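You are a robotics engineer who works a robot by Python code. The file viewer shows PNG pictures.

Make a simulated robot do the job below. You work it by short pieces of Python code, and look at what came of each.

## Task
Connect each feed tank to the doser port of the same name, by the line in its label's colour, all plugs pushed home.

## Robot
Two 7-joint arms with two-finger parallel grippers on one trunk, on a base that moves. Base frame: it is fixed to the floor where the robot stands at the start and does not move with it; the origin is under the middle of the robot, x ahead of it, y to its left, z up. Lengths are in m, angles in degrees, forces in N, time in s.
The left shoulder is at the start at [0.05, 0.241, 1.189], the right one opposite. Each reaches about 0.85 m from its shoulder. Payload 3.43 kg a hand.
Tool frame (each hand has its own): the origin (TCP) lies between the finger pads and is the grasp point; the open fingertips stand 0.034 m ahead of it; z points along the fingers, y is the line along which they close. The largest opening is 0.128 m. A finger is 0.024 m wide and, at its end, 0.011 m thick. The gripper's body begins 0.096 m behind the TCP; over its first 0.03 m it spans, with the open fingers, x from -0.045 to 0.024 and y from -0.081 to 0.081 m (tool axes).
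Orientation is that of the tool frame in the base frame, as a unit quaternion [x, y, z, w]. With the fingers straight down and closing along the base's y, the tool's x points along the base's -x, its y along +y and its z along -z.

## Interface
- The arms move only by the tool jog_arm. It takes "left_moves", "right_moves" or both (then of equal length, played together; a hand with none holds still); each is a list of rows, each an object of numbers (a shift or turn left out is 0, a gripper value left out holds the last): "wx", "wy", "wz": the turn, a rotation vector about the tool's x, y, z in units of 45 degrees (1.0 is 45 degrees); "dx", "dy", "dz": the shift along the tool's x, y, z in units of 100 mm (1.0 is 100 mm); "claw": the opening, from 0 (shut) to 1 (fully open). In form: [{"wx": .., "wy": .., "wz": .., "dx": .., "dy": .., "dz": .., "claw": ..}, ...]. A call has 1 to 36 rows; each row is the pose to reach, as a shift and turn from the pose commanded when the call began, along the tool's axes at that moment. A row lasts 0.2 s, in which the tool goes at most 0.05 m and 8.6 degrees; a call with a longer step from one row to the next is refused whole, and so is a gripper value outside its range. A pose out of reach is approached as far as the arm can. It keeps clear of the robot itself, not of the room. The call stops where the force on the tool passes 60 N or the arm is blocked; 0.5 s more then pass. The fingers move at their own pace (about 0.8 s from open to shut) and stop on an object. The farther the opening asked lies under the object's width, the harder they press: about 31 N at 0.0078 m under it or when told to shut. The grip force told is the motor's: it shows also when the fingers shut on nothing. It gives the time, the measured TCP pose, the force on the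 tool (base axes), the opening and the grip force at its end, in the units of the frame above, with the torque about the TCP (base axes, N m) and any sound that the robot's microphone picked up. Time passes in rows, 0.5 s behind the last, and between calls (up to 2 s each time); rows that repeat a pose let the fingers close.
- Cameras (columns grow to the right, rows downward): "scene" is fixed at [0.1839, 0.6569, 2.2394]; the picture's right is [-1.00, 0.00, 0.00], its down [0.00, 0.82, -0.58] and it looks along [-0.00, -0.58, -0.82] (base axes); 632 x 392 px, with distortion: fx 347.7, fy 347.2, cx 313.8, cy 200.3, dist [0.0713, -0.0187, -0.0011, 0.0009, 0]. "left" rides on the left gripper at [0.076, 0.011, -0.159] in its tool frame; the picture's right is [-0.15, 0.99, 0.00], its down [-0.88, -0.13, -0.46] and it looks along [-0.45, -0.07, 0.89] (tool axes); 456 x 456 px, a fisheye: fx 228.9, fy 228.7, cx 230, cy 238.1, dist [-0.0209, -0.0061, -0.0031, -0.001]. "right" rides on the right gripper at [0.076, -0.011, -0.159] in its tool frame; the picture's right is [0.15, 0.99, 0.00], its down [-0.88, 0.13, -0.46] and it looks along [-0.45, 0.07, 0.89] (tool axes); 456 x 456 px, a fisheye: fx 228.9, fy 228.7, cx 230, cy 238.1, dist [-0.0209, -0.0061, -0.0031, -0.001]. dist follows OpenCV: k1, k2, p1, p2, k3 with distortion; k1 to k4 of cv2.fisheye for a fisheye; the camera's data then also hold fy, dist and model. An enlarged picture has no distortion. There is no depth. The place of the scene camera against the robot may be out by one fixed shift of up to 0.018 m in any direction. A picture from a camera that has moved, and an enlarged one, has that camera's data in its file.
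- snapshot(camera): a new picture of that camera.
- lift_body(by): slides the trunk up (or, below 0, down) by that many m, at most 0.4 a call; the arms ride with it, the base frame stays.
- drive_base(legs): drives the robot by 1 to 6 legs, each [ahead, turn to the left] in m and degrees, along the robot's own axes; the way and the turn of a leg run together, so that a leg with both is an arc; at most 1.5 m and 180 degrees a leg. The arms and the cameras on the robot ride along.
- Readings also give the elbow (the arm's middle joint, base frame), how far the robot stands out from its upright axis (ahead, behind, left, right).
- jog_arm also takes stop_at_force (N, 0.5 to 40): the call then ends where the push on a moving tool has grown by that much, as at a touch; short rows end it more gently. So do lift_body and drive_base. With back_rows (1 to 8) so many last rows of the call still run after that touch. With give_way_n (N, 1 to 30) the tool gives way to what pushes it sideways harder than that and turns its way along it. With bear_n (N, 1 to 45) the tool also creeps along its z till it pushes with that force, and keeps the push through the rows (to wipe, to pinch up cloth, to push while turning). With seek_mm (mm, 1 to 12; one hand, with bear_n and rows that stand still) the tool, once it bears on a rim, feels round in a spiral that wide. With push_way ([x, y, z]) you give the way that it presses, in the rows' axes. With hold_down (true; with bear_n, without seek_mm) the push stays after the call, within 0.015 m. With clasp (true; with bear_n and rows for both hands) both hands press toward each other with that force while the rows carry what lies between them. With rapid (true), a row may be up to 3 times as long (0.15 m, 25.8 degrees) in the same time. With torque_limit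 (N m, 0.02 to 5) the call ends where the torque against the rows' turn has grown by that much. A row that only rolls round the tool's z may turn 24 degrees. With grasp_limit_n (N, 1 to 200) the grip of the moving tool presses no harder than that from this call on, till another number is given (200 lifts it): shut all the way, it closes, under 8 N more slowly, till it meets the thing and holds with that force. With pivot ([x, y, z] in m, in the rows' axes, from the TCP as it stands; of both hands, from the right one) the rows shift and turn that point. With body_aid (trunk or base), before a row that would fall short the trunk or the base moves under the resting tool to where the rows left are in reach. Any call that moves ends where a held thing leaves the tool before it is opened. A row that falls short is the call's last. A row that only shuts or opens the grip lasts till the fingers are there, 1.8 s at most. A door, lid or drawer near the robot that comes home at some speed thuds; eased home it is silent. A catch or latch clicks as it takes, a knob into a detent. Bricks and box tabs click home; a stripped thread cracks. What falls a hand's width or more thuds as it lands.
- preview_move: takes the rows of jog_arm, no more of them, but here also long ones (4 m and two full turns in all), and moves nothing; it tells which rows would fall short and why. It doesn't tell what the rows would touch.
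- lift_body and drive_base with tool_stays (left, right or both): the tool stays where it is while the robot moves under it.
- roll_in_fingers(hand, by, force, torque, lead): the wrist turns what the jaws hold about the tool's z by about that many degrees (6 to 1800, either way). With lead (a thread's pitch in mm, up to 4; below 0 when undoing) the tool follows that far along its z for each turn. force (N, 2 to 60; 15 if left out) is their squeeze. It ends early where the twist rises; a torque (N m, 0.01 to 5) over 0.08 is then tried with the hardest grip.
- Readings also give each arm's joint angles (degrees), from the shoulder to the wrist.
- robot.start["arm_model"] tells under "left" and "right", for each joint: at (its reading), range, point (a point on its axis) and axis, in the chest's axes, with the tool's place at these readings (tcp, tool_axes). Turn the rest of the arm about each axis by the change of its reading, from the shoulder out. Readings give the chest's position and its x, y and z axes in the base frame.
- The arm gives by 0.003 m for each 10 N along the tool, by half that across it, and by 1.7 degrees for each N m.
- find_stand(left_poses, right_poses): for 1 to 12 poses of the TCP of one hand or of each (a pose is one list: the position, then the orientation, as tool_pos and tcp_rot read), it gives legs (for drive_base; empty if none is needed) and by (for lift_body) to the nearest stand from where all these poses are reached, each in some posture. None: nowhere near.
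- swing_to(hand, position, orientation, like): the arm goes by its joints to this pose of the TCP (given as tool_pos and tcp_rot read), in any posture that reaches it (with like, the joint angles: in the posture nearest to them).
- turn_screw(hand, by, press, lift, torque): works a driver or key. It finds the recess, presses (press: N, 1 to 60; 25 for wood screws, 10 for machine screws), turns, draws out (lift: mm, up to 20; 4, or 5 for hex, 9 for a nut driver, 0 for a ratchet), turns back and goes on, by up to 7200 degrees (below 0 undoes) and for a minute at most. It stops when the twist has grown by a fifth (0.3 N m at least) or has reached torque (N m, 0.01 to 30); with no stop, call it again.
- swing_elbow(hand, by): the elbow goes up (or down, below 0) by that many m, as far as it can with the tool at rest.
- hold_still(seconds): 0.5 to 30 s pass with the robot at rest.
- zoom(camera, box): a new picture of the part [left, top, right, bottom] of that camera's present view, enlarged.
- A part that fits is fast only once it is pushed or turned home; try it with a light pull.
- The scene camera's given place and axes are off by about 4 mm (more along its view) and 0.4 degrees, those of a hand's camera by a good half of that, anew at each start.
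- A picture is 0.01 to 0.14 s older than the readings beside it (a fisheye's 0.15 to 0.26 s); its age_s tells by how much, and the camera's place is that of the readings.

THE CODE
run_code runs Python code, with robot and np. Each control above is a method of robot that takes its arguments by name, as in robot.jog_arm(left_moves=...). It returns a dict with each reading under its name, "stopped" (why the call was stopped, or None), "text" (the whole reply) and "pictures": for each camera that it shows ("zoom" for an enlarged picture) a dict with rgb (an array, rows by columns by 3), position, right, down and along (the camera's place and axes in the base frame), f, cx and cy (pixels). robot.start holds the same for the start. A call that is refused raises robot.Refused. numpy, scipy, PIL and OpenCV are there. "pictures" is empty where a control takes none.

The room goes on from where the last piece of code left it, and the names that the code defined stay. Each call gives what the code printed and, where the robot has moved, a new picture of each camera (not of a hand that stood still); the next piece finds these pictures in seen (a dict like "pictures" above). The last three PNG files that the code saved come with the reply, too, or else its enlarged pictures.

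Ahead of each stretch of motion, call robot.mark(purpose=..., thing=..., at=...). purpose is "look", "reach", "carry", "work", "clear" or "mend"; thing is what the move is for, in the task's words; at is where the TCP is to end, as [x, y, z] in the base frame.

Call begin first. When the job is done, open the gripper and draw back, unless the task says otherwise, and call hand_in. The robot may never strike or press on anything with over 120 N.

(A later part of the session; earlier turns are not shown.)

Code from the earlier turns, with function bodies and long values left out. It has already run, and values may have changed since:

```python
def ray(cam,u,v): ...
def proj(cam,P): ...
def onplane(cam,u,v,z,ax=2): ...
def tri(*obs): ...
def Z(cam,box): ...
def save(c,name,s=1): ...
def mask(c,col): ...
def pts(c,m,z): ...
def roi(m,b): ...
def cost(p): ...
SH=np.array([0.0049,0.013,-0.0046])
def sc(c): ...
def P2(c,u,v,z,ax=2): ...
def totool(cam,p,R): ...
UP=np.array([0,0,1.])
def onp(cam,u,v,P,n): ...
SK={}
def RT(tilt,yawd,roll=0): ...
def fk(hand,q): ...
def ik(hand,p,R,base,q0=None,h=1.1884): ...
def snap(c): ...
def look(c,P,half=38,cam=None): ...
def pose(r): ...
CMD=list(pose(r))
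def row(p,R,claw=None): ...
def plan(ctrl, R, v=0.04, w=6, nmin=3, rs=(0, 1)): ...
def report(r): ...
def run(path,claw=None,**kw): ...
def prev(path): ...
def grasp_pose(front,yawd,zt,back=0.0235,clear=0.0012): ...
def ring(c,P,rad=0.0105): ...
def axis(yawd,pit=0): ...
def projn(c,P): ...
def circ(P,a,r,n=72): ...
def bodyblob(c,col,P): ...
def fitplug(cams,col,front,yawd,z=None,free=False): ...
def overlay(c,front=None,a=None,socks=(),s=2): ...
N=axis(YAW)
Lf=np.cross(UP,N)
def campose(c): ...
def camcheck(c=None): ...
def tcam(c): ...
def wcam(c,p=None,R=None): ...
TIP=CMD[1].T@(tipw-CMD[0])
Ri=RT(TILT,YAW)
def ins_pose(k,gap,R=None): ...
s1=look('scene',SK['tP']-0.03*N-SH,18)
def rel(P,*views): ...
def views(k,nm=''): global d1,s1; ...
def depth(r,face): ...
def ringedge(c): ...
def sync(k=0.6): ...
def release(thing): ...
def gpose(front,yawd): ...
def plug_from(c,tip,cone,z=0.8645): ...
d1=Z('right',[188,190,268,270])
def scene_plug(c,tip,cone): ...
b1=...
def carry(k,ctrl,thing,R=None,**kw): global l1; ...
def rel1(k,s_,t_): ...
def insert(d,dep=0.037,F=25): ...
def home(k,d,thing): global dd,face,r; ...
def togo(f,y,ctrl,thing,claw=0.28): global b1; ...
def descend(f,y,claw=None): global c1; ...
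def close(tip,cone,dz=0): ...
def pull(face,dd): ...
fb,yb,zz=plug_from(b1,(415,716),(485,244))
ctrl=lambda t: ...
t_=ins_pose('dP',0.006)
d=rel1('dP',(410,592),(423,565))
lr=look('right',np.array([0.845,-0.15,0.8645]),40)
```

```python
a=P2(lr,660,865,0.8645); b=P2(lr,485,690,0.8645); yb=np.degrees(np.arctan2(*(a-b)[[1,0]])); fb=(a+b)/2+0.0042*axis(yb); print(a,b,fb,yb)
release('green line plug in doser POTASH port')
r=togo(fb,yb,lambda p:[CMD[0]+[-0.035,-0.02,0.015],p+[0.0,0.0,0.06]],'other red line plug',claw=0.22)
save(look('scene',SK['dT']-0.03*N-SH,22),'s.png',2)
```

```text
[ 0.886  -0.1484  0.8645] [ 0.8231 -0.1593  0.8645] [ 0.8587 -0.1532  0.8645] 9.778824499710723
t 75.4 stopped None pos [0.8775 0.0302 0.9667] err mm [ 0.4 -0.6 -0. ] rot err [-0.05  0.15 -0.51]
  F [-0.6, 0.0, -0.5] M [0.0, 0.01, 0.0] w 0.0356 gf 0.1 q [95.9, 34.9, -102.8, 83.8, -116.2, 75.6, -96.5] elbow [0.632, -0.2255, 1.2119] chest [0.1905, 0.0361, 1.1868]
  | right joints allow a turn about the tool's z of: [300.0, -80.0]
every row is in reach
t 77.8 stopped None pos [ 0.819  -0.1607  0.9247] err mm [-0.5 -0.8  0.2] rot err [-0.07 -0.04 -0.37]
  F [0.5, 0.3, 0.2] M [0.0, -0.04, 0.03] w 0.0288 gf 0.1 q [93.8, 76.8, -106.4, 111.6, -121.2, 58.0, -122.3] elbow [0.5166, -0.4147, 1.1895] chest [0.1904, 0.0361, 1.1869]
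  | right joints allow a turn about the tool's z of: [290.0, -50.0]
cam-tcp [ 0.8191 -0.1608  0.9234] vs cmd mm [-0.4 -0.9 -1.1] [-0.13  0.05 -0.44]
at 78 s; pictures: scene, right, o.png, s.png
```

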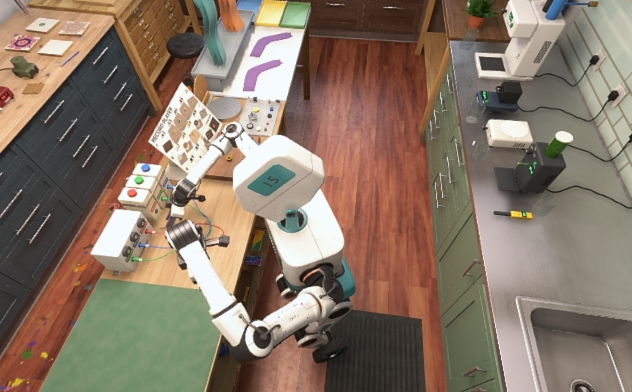

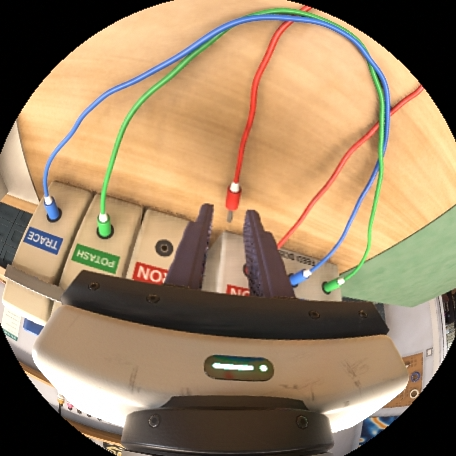

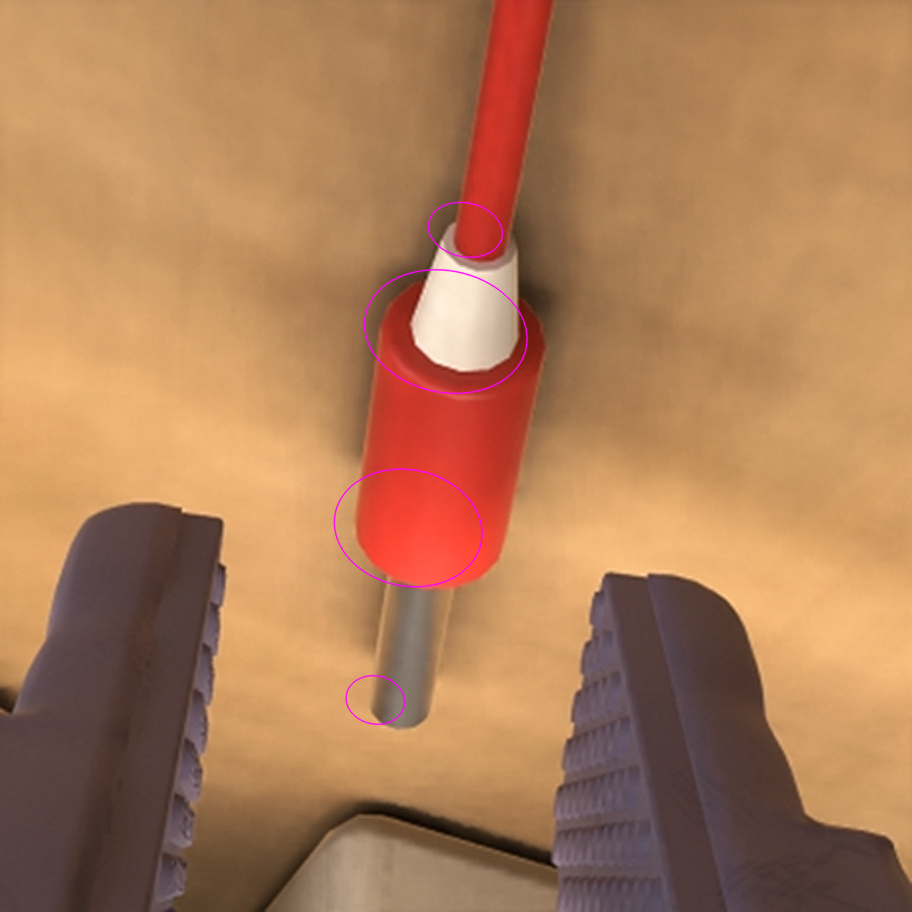

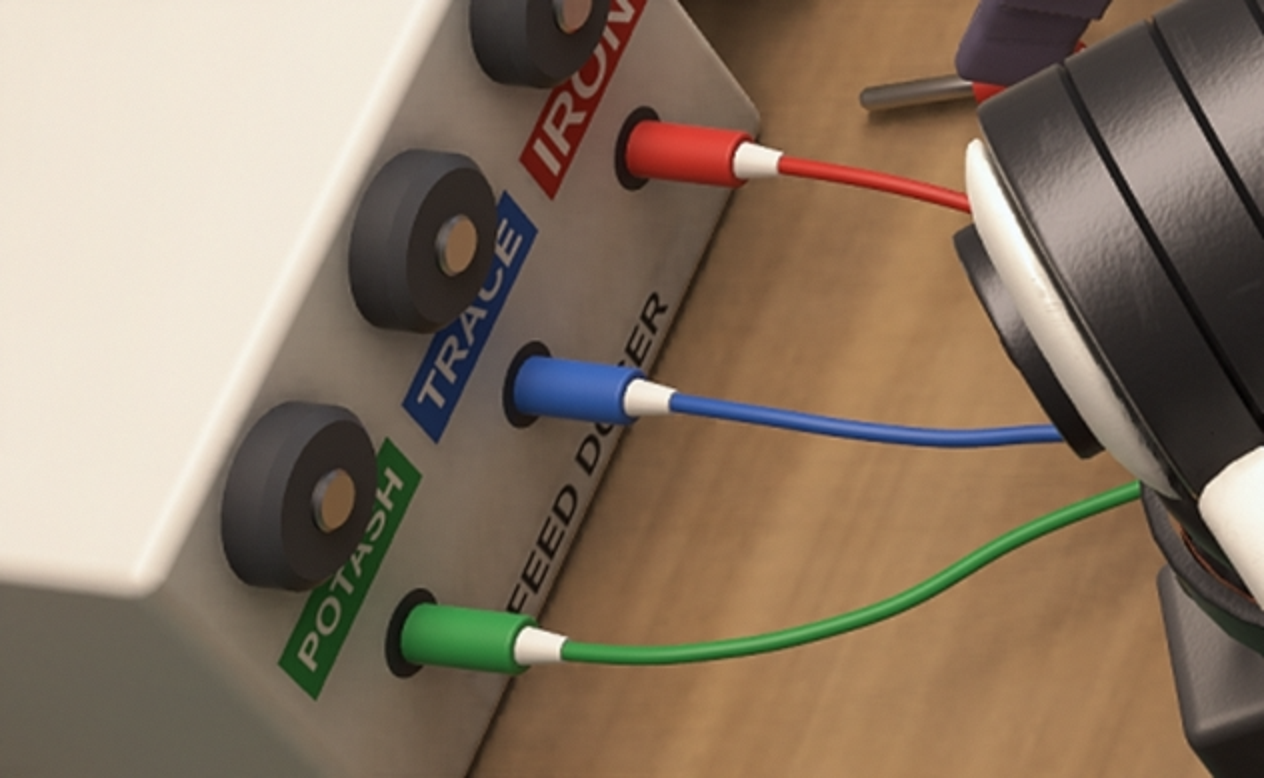

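```python
fb,yb,zz=plug_from(b1,(401,704),(479,245))
r=descend(fb+0.0008*Lf+0.0008*axis(yb),yb)
```

```text
tip [ 0.886  -0.1457  0.8645] len 0.0647 yaw 11.0 z by size 0.865
t 80.0 stopped stopped in row 6 (right hand): the force on the tool changed by as much as was asked; the commanded pose now lies on the row's line, as far along as the tool got pos [ 0.8255 -0.1583  0.8947] err mm [0. 0. 0.] rot err [-0.01  0.04 -0.11]
  F [-0.3, -0.7, 0.1] M [0.02, -0.02, 0.01] w 0.0288 gf 0.2 q [90.2, 74.8, -107.5, 108.4, -123.4, 53.3, -122.1] elbow [0.527, -0.4067, 1.1815] chest [0.1904, 0.0361, 1.1868]
  | right joints allow a turn about the tool's z of: [300.0, -50.0]
  | stopped in row 6 (right hand): the force on the tool changed by as much as was asked; the commanded pose now lies on the row's line, as far along as the tool got
cam-tcp [ 0.8252 -0.1581  0.8959] vs cmd mm [-1.  -1.   1.2] [-0.13  0.03 -0.2 ]
at 80 s; pictures: scene, right, o.png
```

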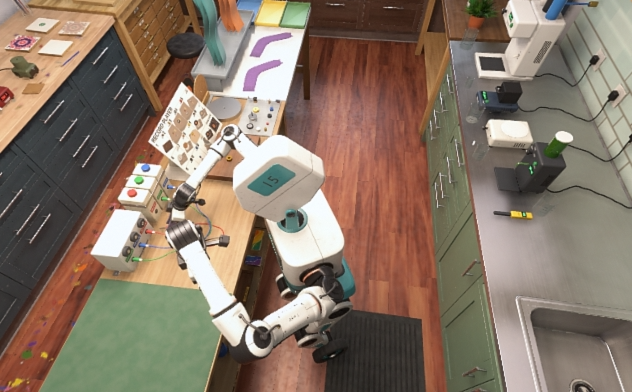

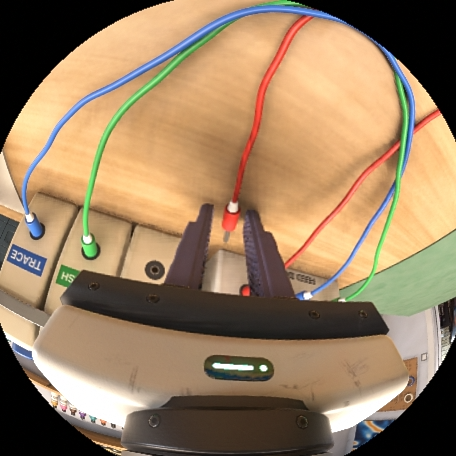

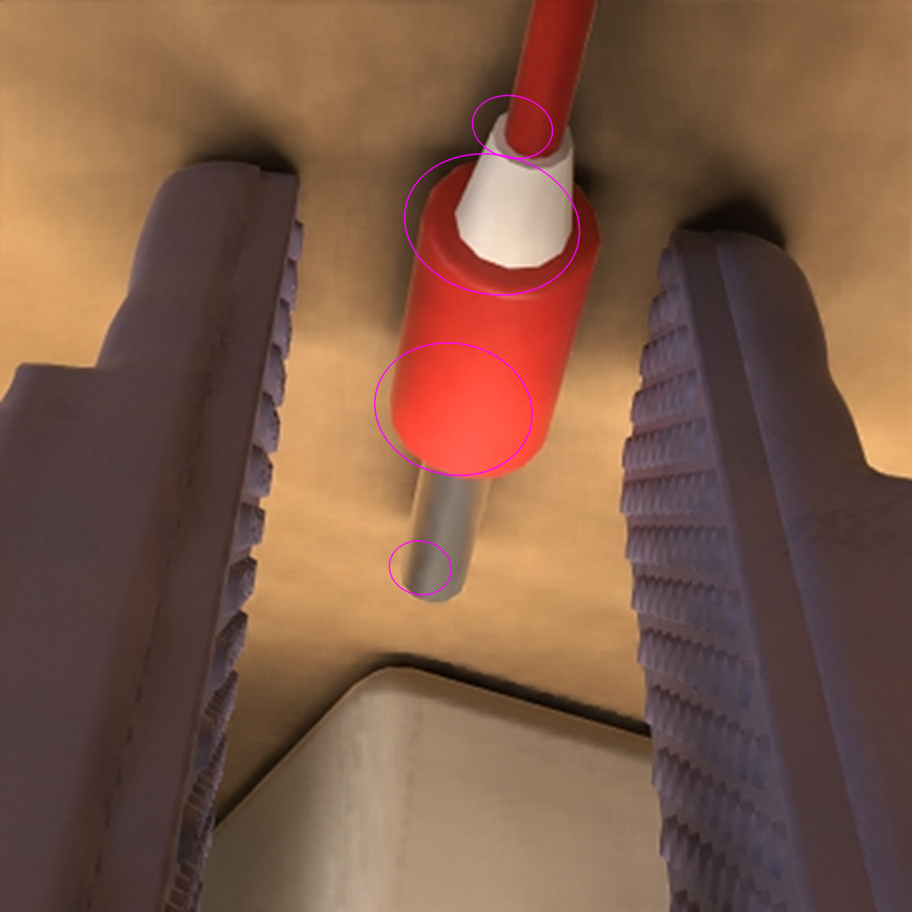

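```python
r=close((435,576),(531,139))
r=carry('tI',lambda t:[CMD[0]+[-0.003,-0.008,0.035],t-0.018*N],'red line plug to IRON tank',v=0.02,w=4)
```

```text
shift [0.0002 0.0017 0.    ]
t 80.6 stopped None pos [ 0.8259 -0.1564  0.8959] err mm [-0.1 -0.5  1. ] rot err [ 0.01  0.03 -0.05]
  F [-0.1, -0.7, 0.4] M [0.02, 0.04, 0.0] w 0.0124 gf 31.2 q [90.1, 74.4, -107.4, 108.4, -123.6, 53.5, -121.8] elbow [0.5274, -0.4029, 1.1819] chest [0.1904, 0.036, 1.1868]
  | right joints allow a turn about the tool's z of: [300.0, -50.0]
gaps [0.025 0.025 0.024 0.022 0.017 0.01  0.006]
every row is in reach
t 82.5 stopped None pos [ 0.8357 -0.2033  0.9387] err mm [-0.4  0.3 -0.2] rot err [ 0.02 -0.    0.05]
  F [0.2, 0.2, -0.4] M [0.0, -0.01, 0.0] w 0.0124 gf 31.0 q [93.7, 76.4, -103.1, 108.2, -122.3, 66.8, -110.8] elbow [0.5169, -0.4139, 1.1861] chest [0.1904, 0.036, 1.1868]
  | right joints allow a turn about the tool's z of: [280.0, -60.0]
cam-tcp [ 0.8362 -0.2036  0.9404] vs cmd mm [ 0.1 -0.   1.5] [-0.1  -0.04 -0.08]
at 83 s; pictures: scene, right, o.png, s.png, l.png
```

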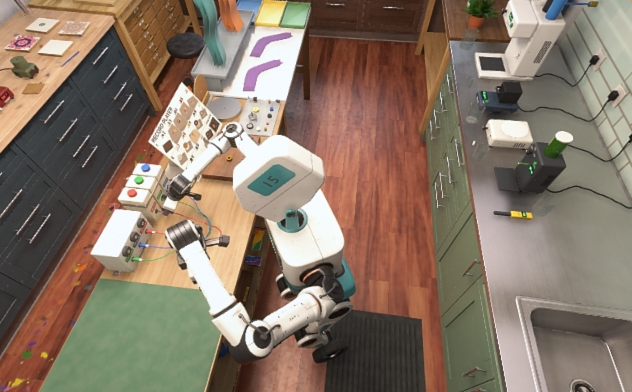

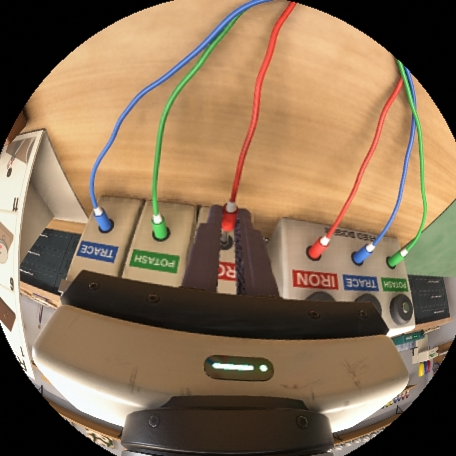

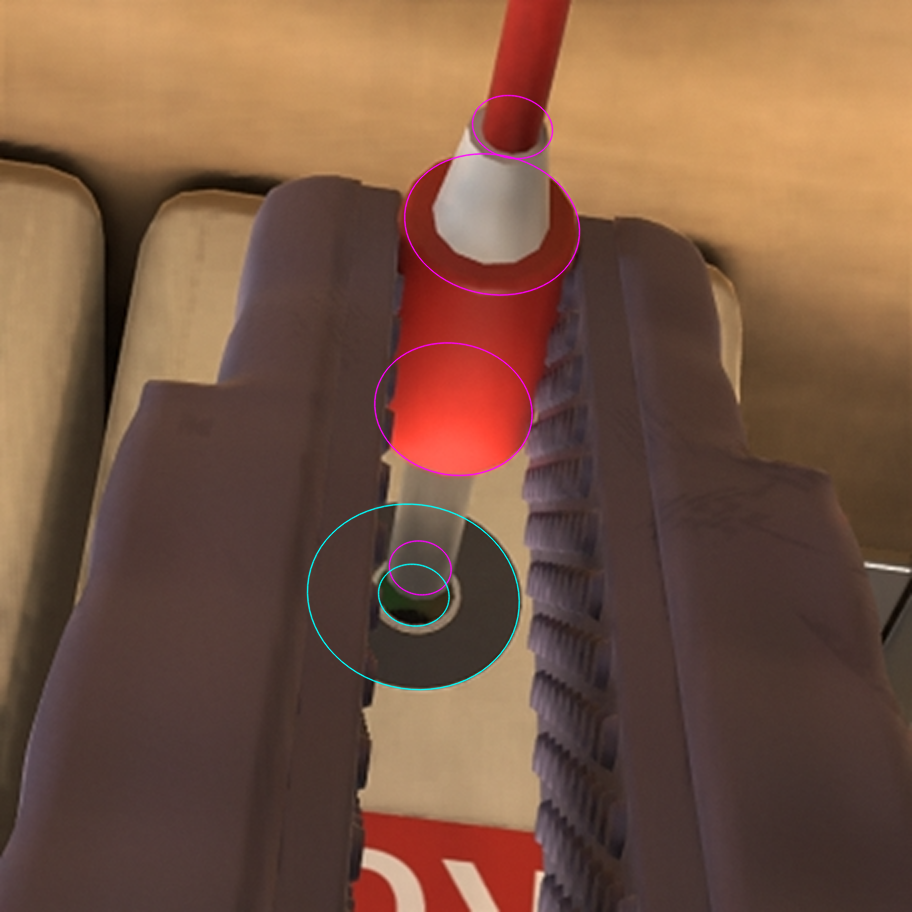

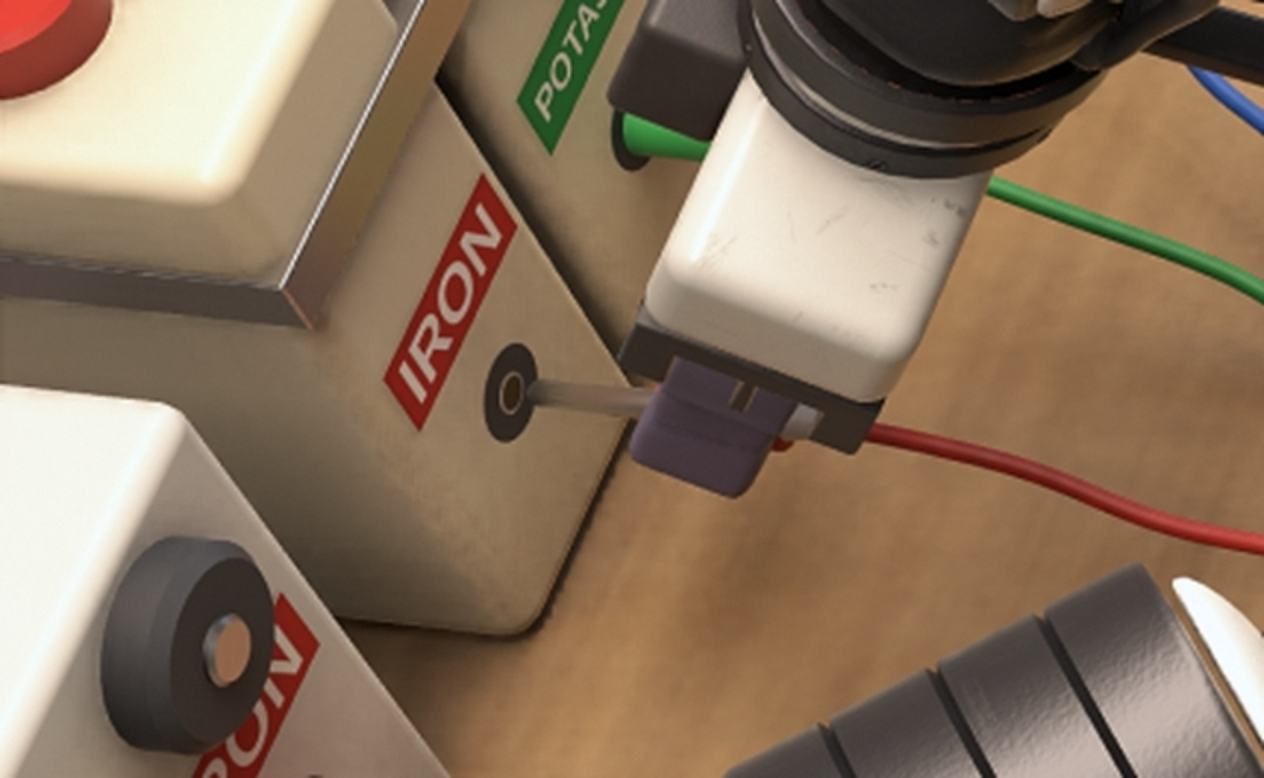

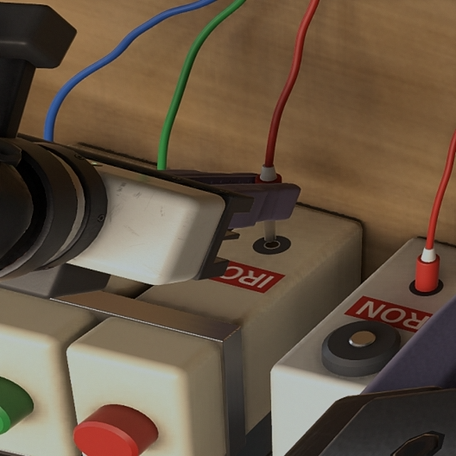

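```python
d=rel1('tI',(416,596),(420,567))
home('tI',d,'red line plug into IRON tank')
```

```text
rel1 mm [ 6.16  0.22 -0.28]
t 85.4 stopped None pos [ 0.8709 -0.2083  0.9381] err mm [-7.9  0.4 -0.9] rot err [ 0.03  0.99 -0.08]
  F [-17.5, 0.7, 3.4] M [0.01, 0.24, -0.06] w 0.0124 gf 30.8 q [92.8, 72.0, -102.2, 98.2, -118.4, 64.4, -116.5] elbow [0.5359, -0.3984, 1.1891] chest [0.1884, 0.0356, 1.1881]
  | right joints allow a turn about the tool's z of: [290.0, -60.0]
  | heard: snap
depth mm 28.6
t 86.1 stopped None pos [ 0.8686 -0.2086  0.9373] err mm [ 1.5 -1.4 -0.9] rot err [ 0.04 -0.1   0.06]
  F [2.6, -1.3, 0.6] M [-0.01, -0.05, -0.03] w 0.0124 gf 31.6 q [92.5, 72.9, -102.1, 100.0, -120.4, 64.0, -114.9] elbow [0.5326, -0.4003, 1.186] chest [0.1926, 0.0365, 1.1878]
  | right joints allow a turn about the tool's z of: [290.0, -60.0]
depth mm 26.7
body edge 237 ring edge 257 band 20
at 86 s; pictures: scene, right, o.png, s.png, l.png
```

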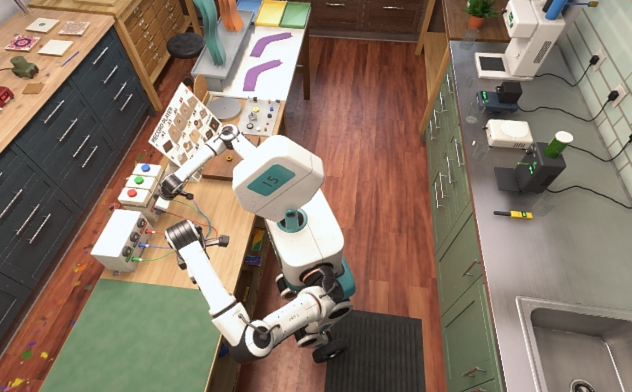

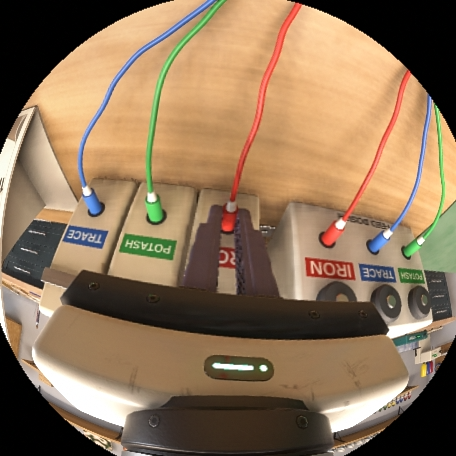

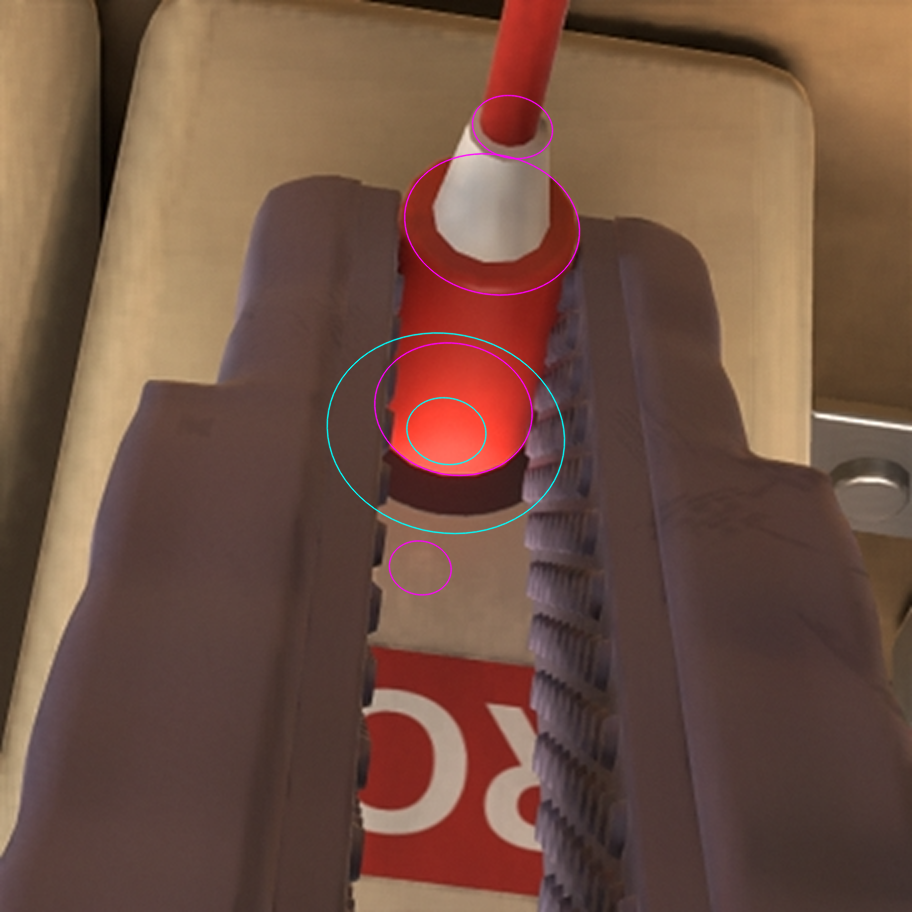

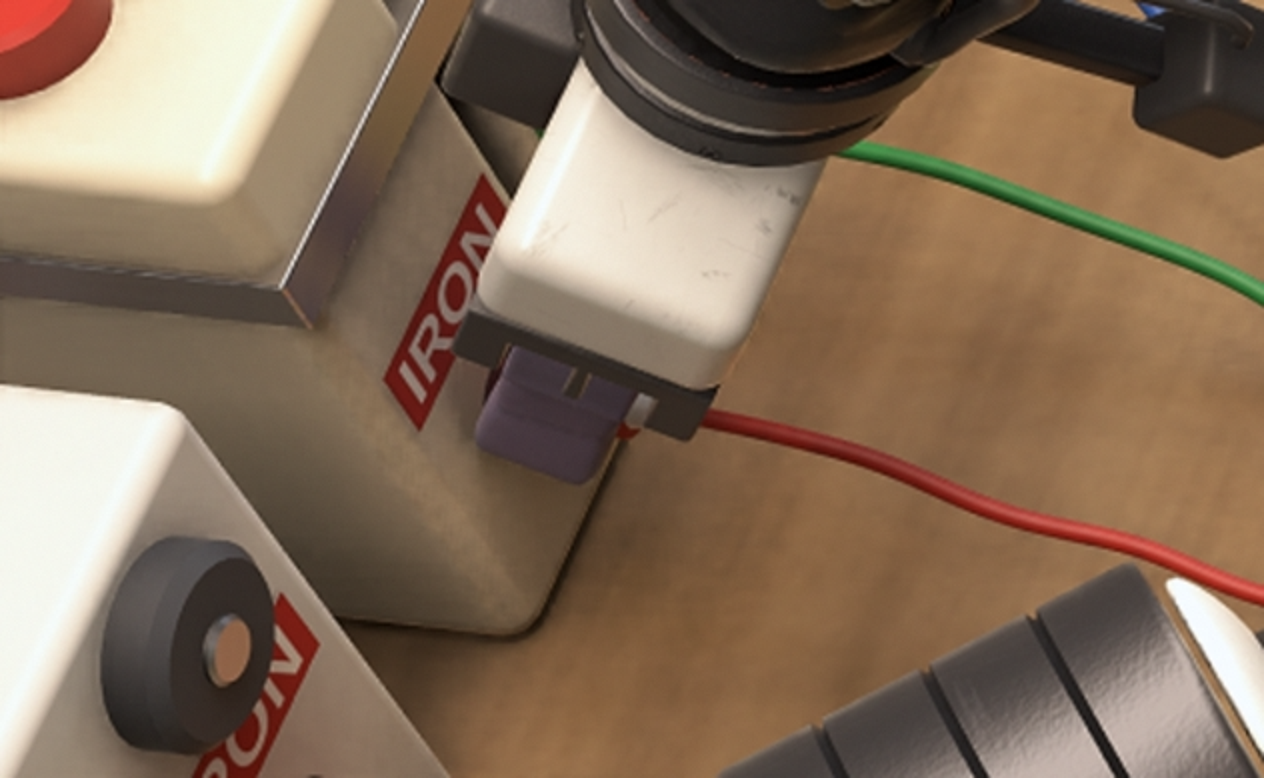

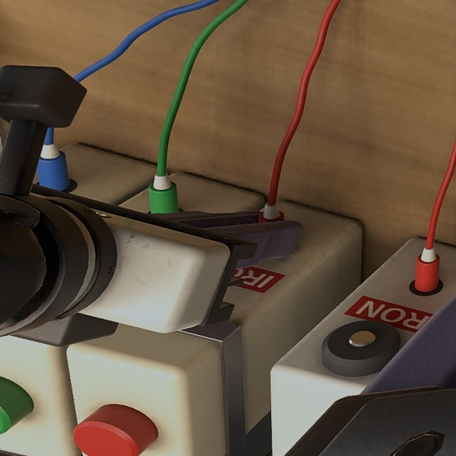

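```python
end=CMD[0]-0.11*N+0.14*UP
path=[(CMD[0],CMD[1])]+plan([CMD[0]-0.03*N+0.045*UP,end],CMD[1],v=0.035)
pv=robot.preview_move(right_moves=[row(p,R) for p,R in path])['text']; print(pv); assert 'every row' in pv
robot.mark(purpose='clear',thing='red line plug in IRON tank',at=end.tolist())
r=run(path,claw=[0.28]*4+[1.0]*(len(path)-4))
save(Z('scene',[118,170,245,275]),'s.png',2)
save(np.vstack([look('scene',SK['tP']-0.02*N-SH,22)['rgb'],look('scene',SK['dT']-0.02*N-SH,22)['rgb']]),'o.png',1.5)
save(look('left',SK['tI']-0.02*N,35),'l.png',2)
```

```text
every row is in reach
t 88.7 stopped None pos [ 0.7592 -0.1934  1.0782] err mm [ 1.3  0.  -0. ] rot err [ 0.25 -0.   -0.24]
  F [0.1, 0.1, 0.8] M [0.03, 0.02, -0.01] w 0.1278 gf 0.1 q [106.2, 82.1, -88.5, 124.0, -108.5, 91.9, -111.9] elbow [0.4899, -0.4319, 1.2076] chest [0.1901, 0.0351, 1.1875]
  | right joints allow a turn about the tool's z of: [280.0, -60.0]
at 89 s; pictures: scene, right, s.png, o.png, l.png
```

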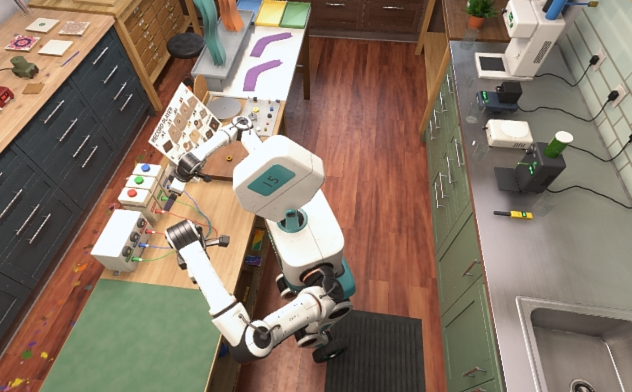

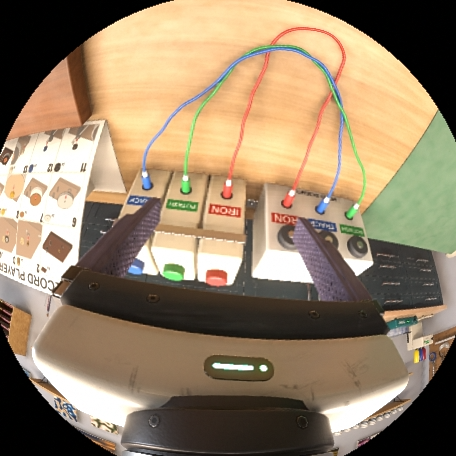

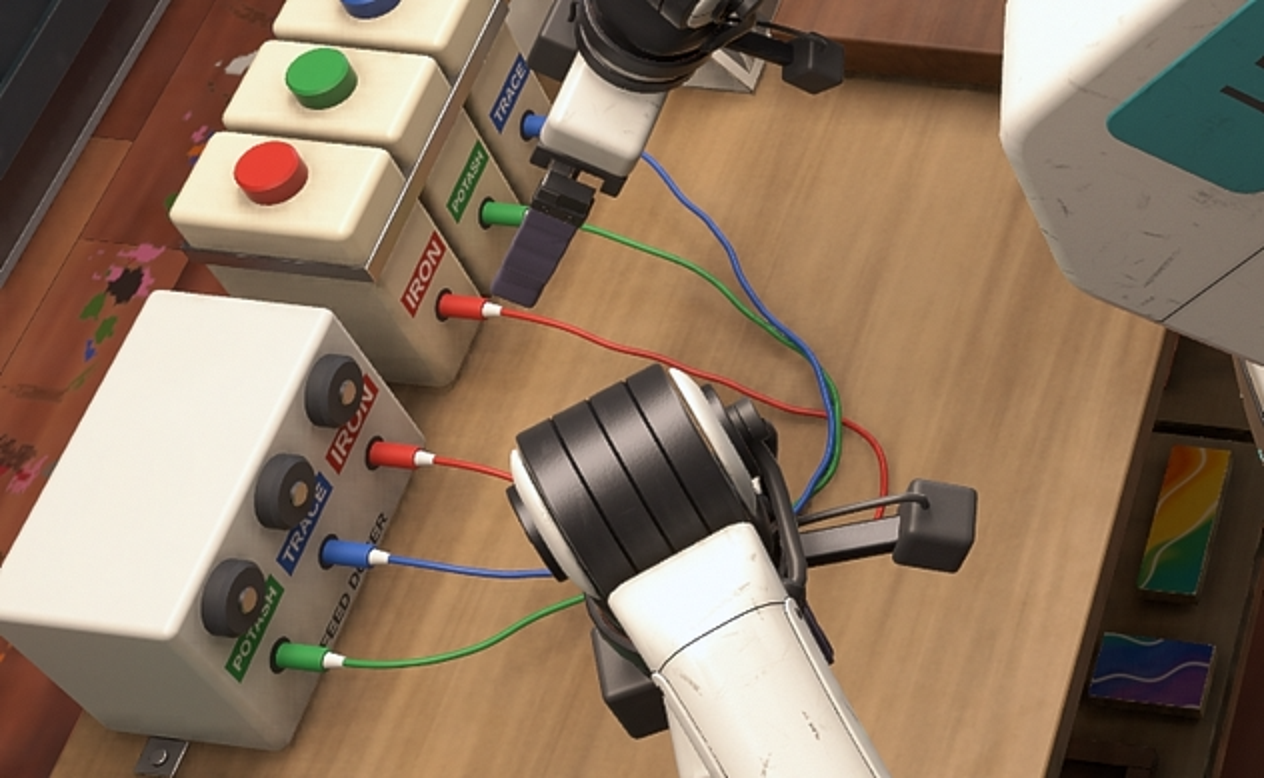

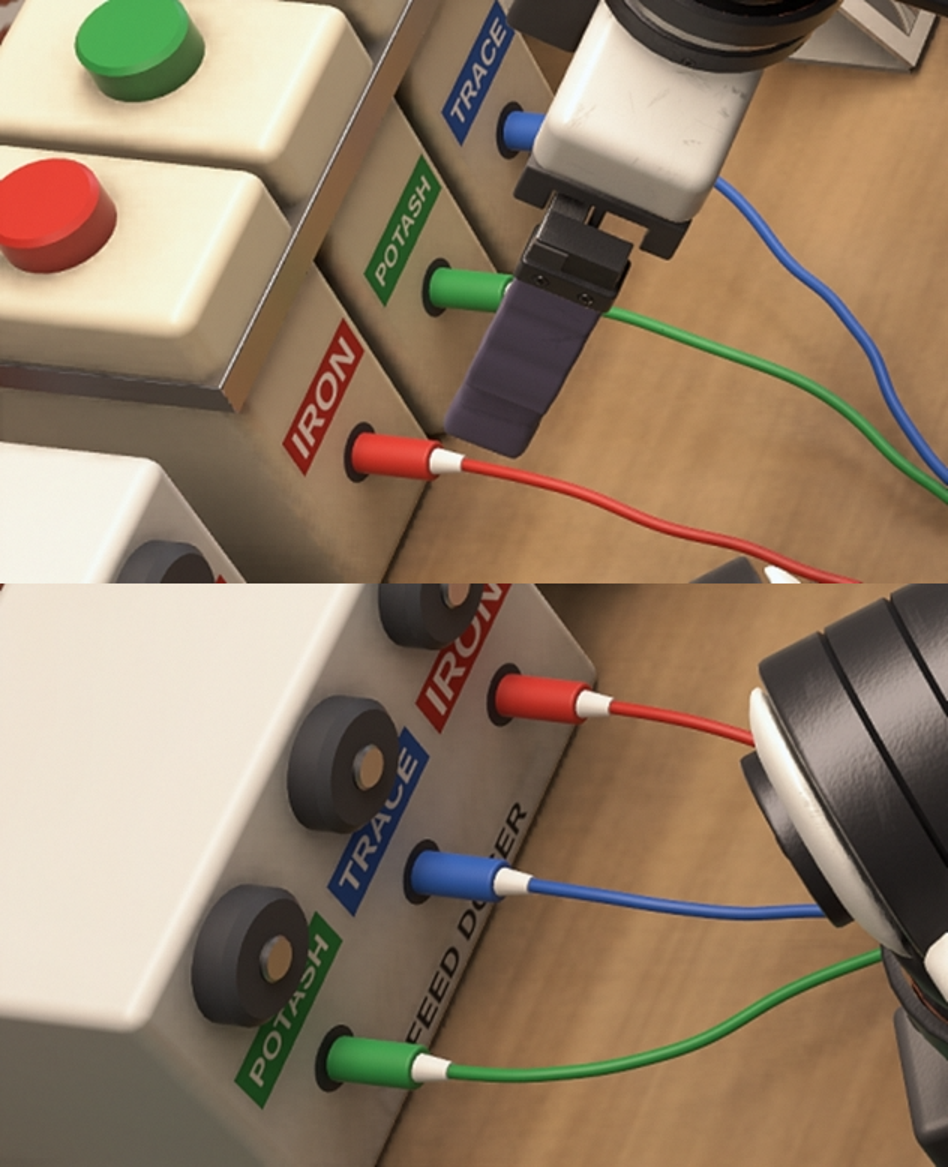

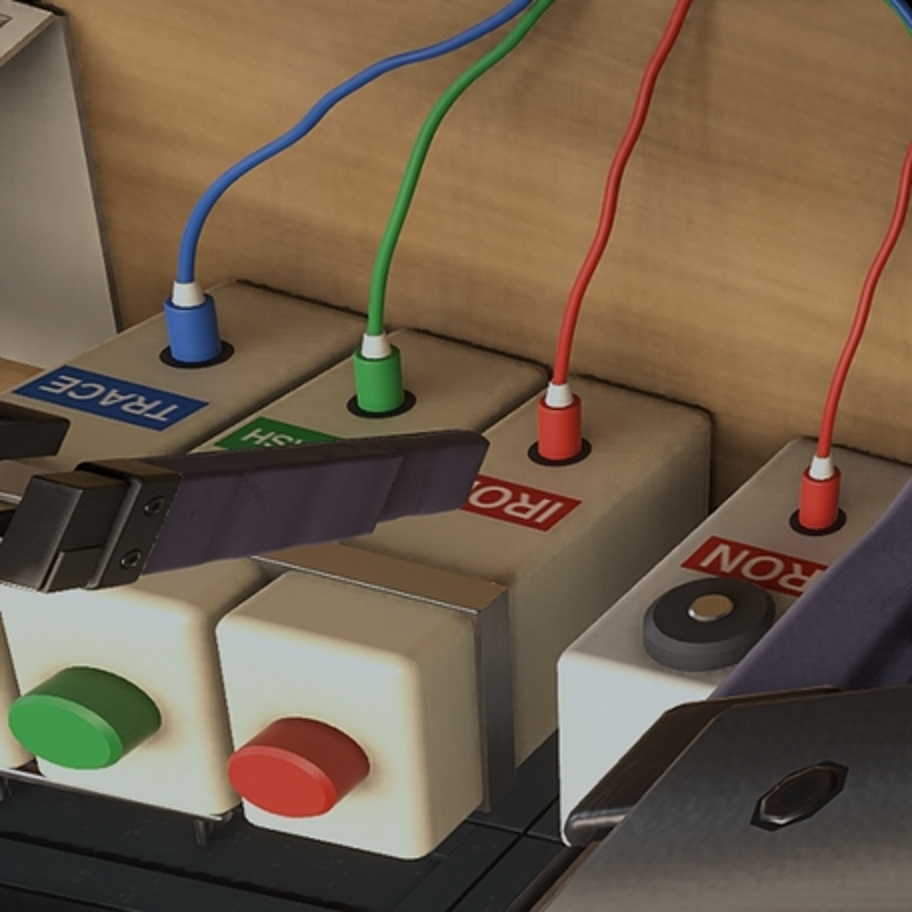

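Request:
hand_in()

```text
Handed in.
```

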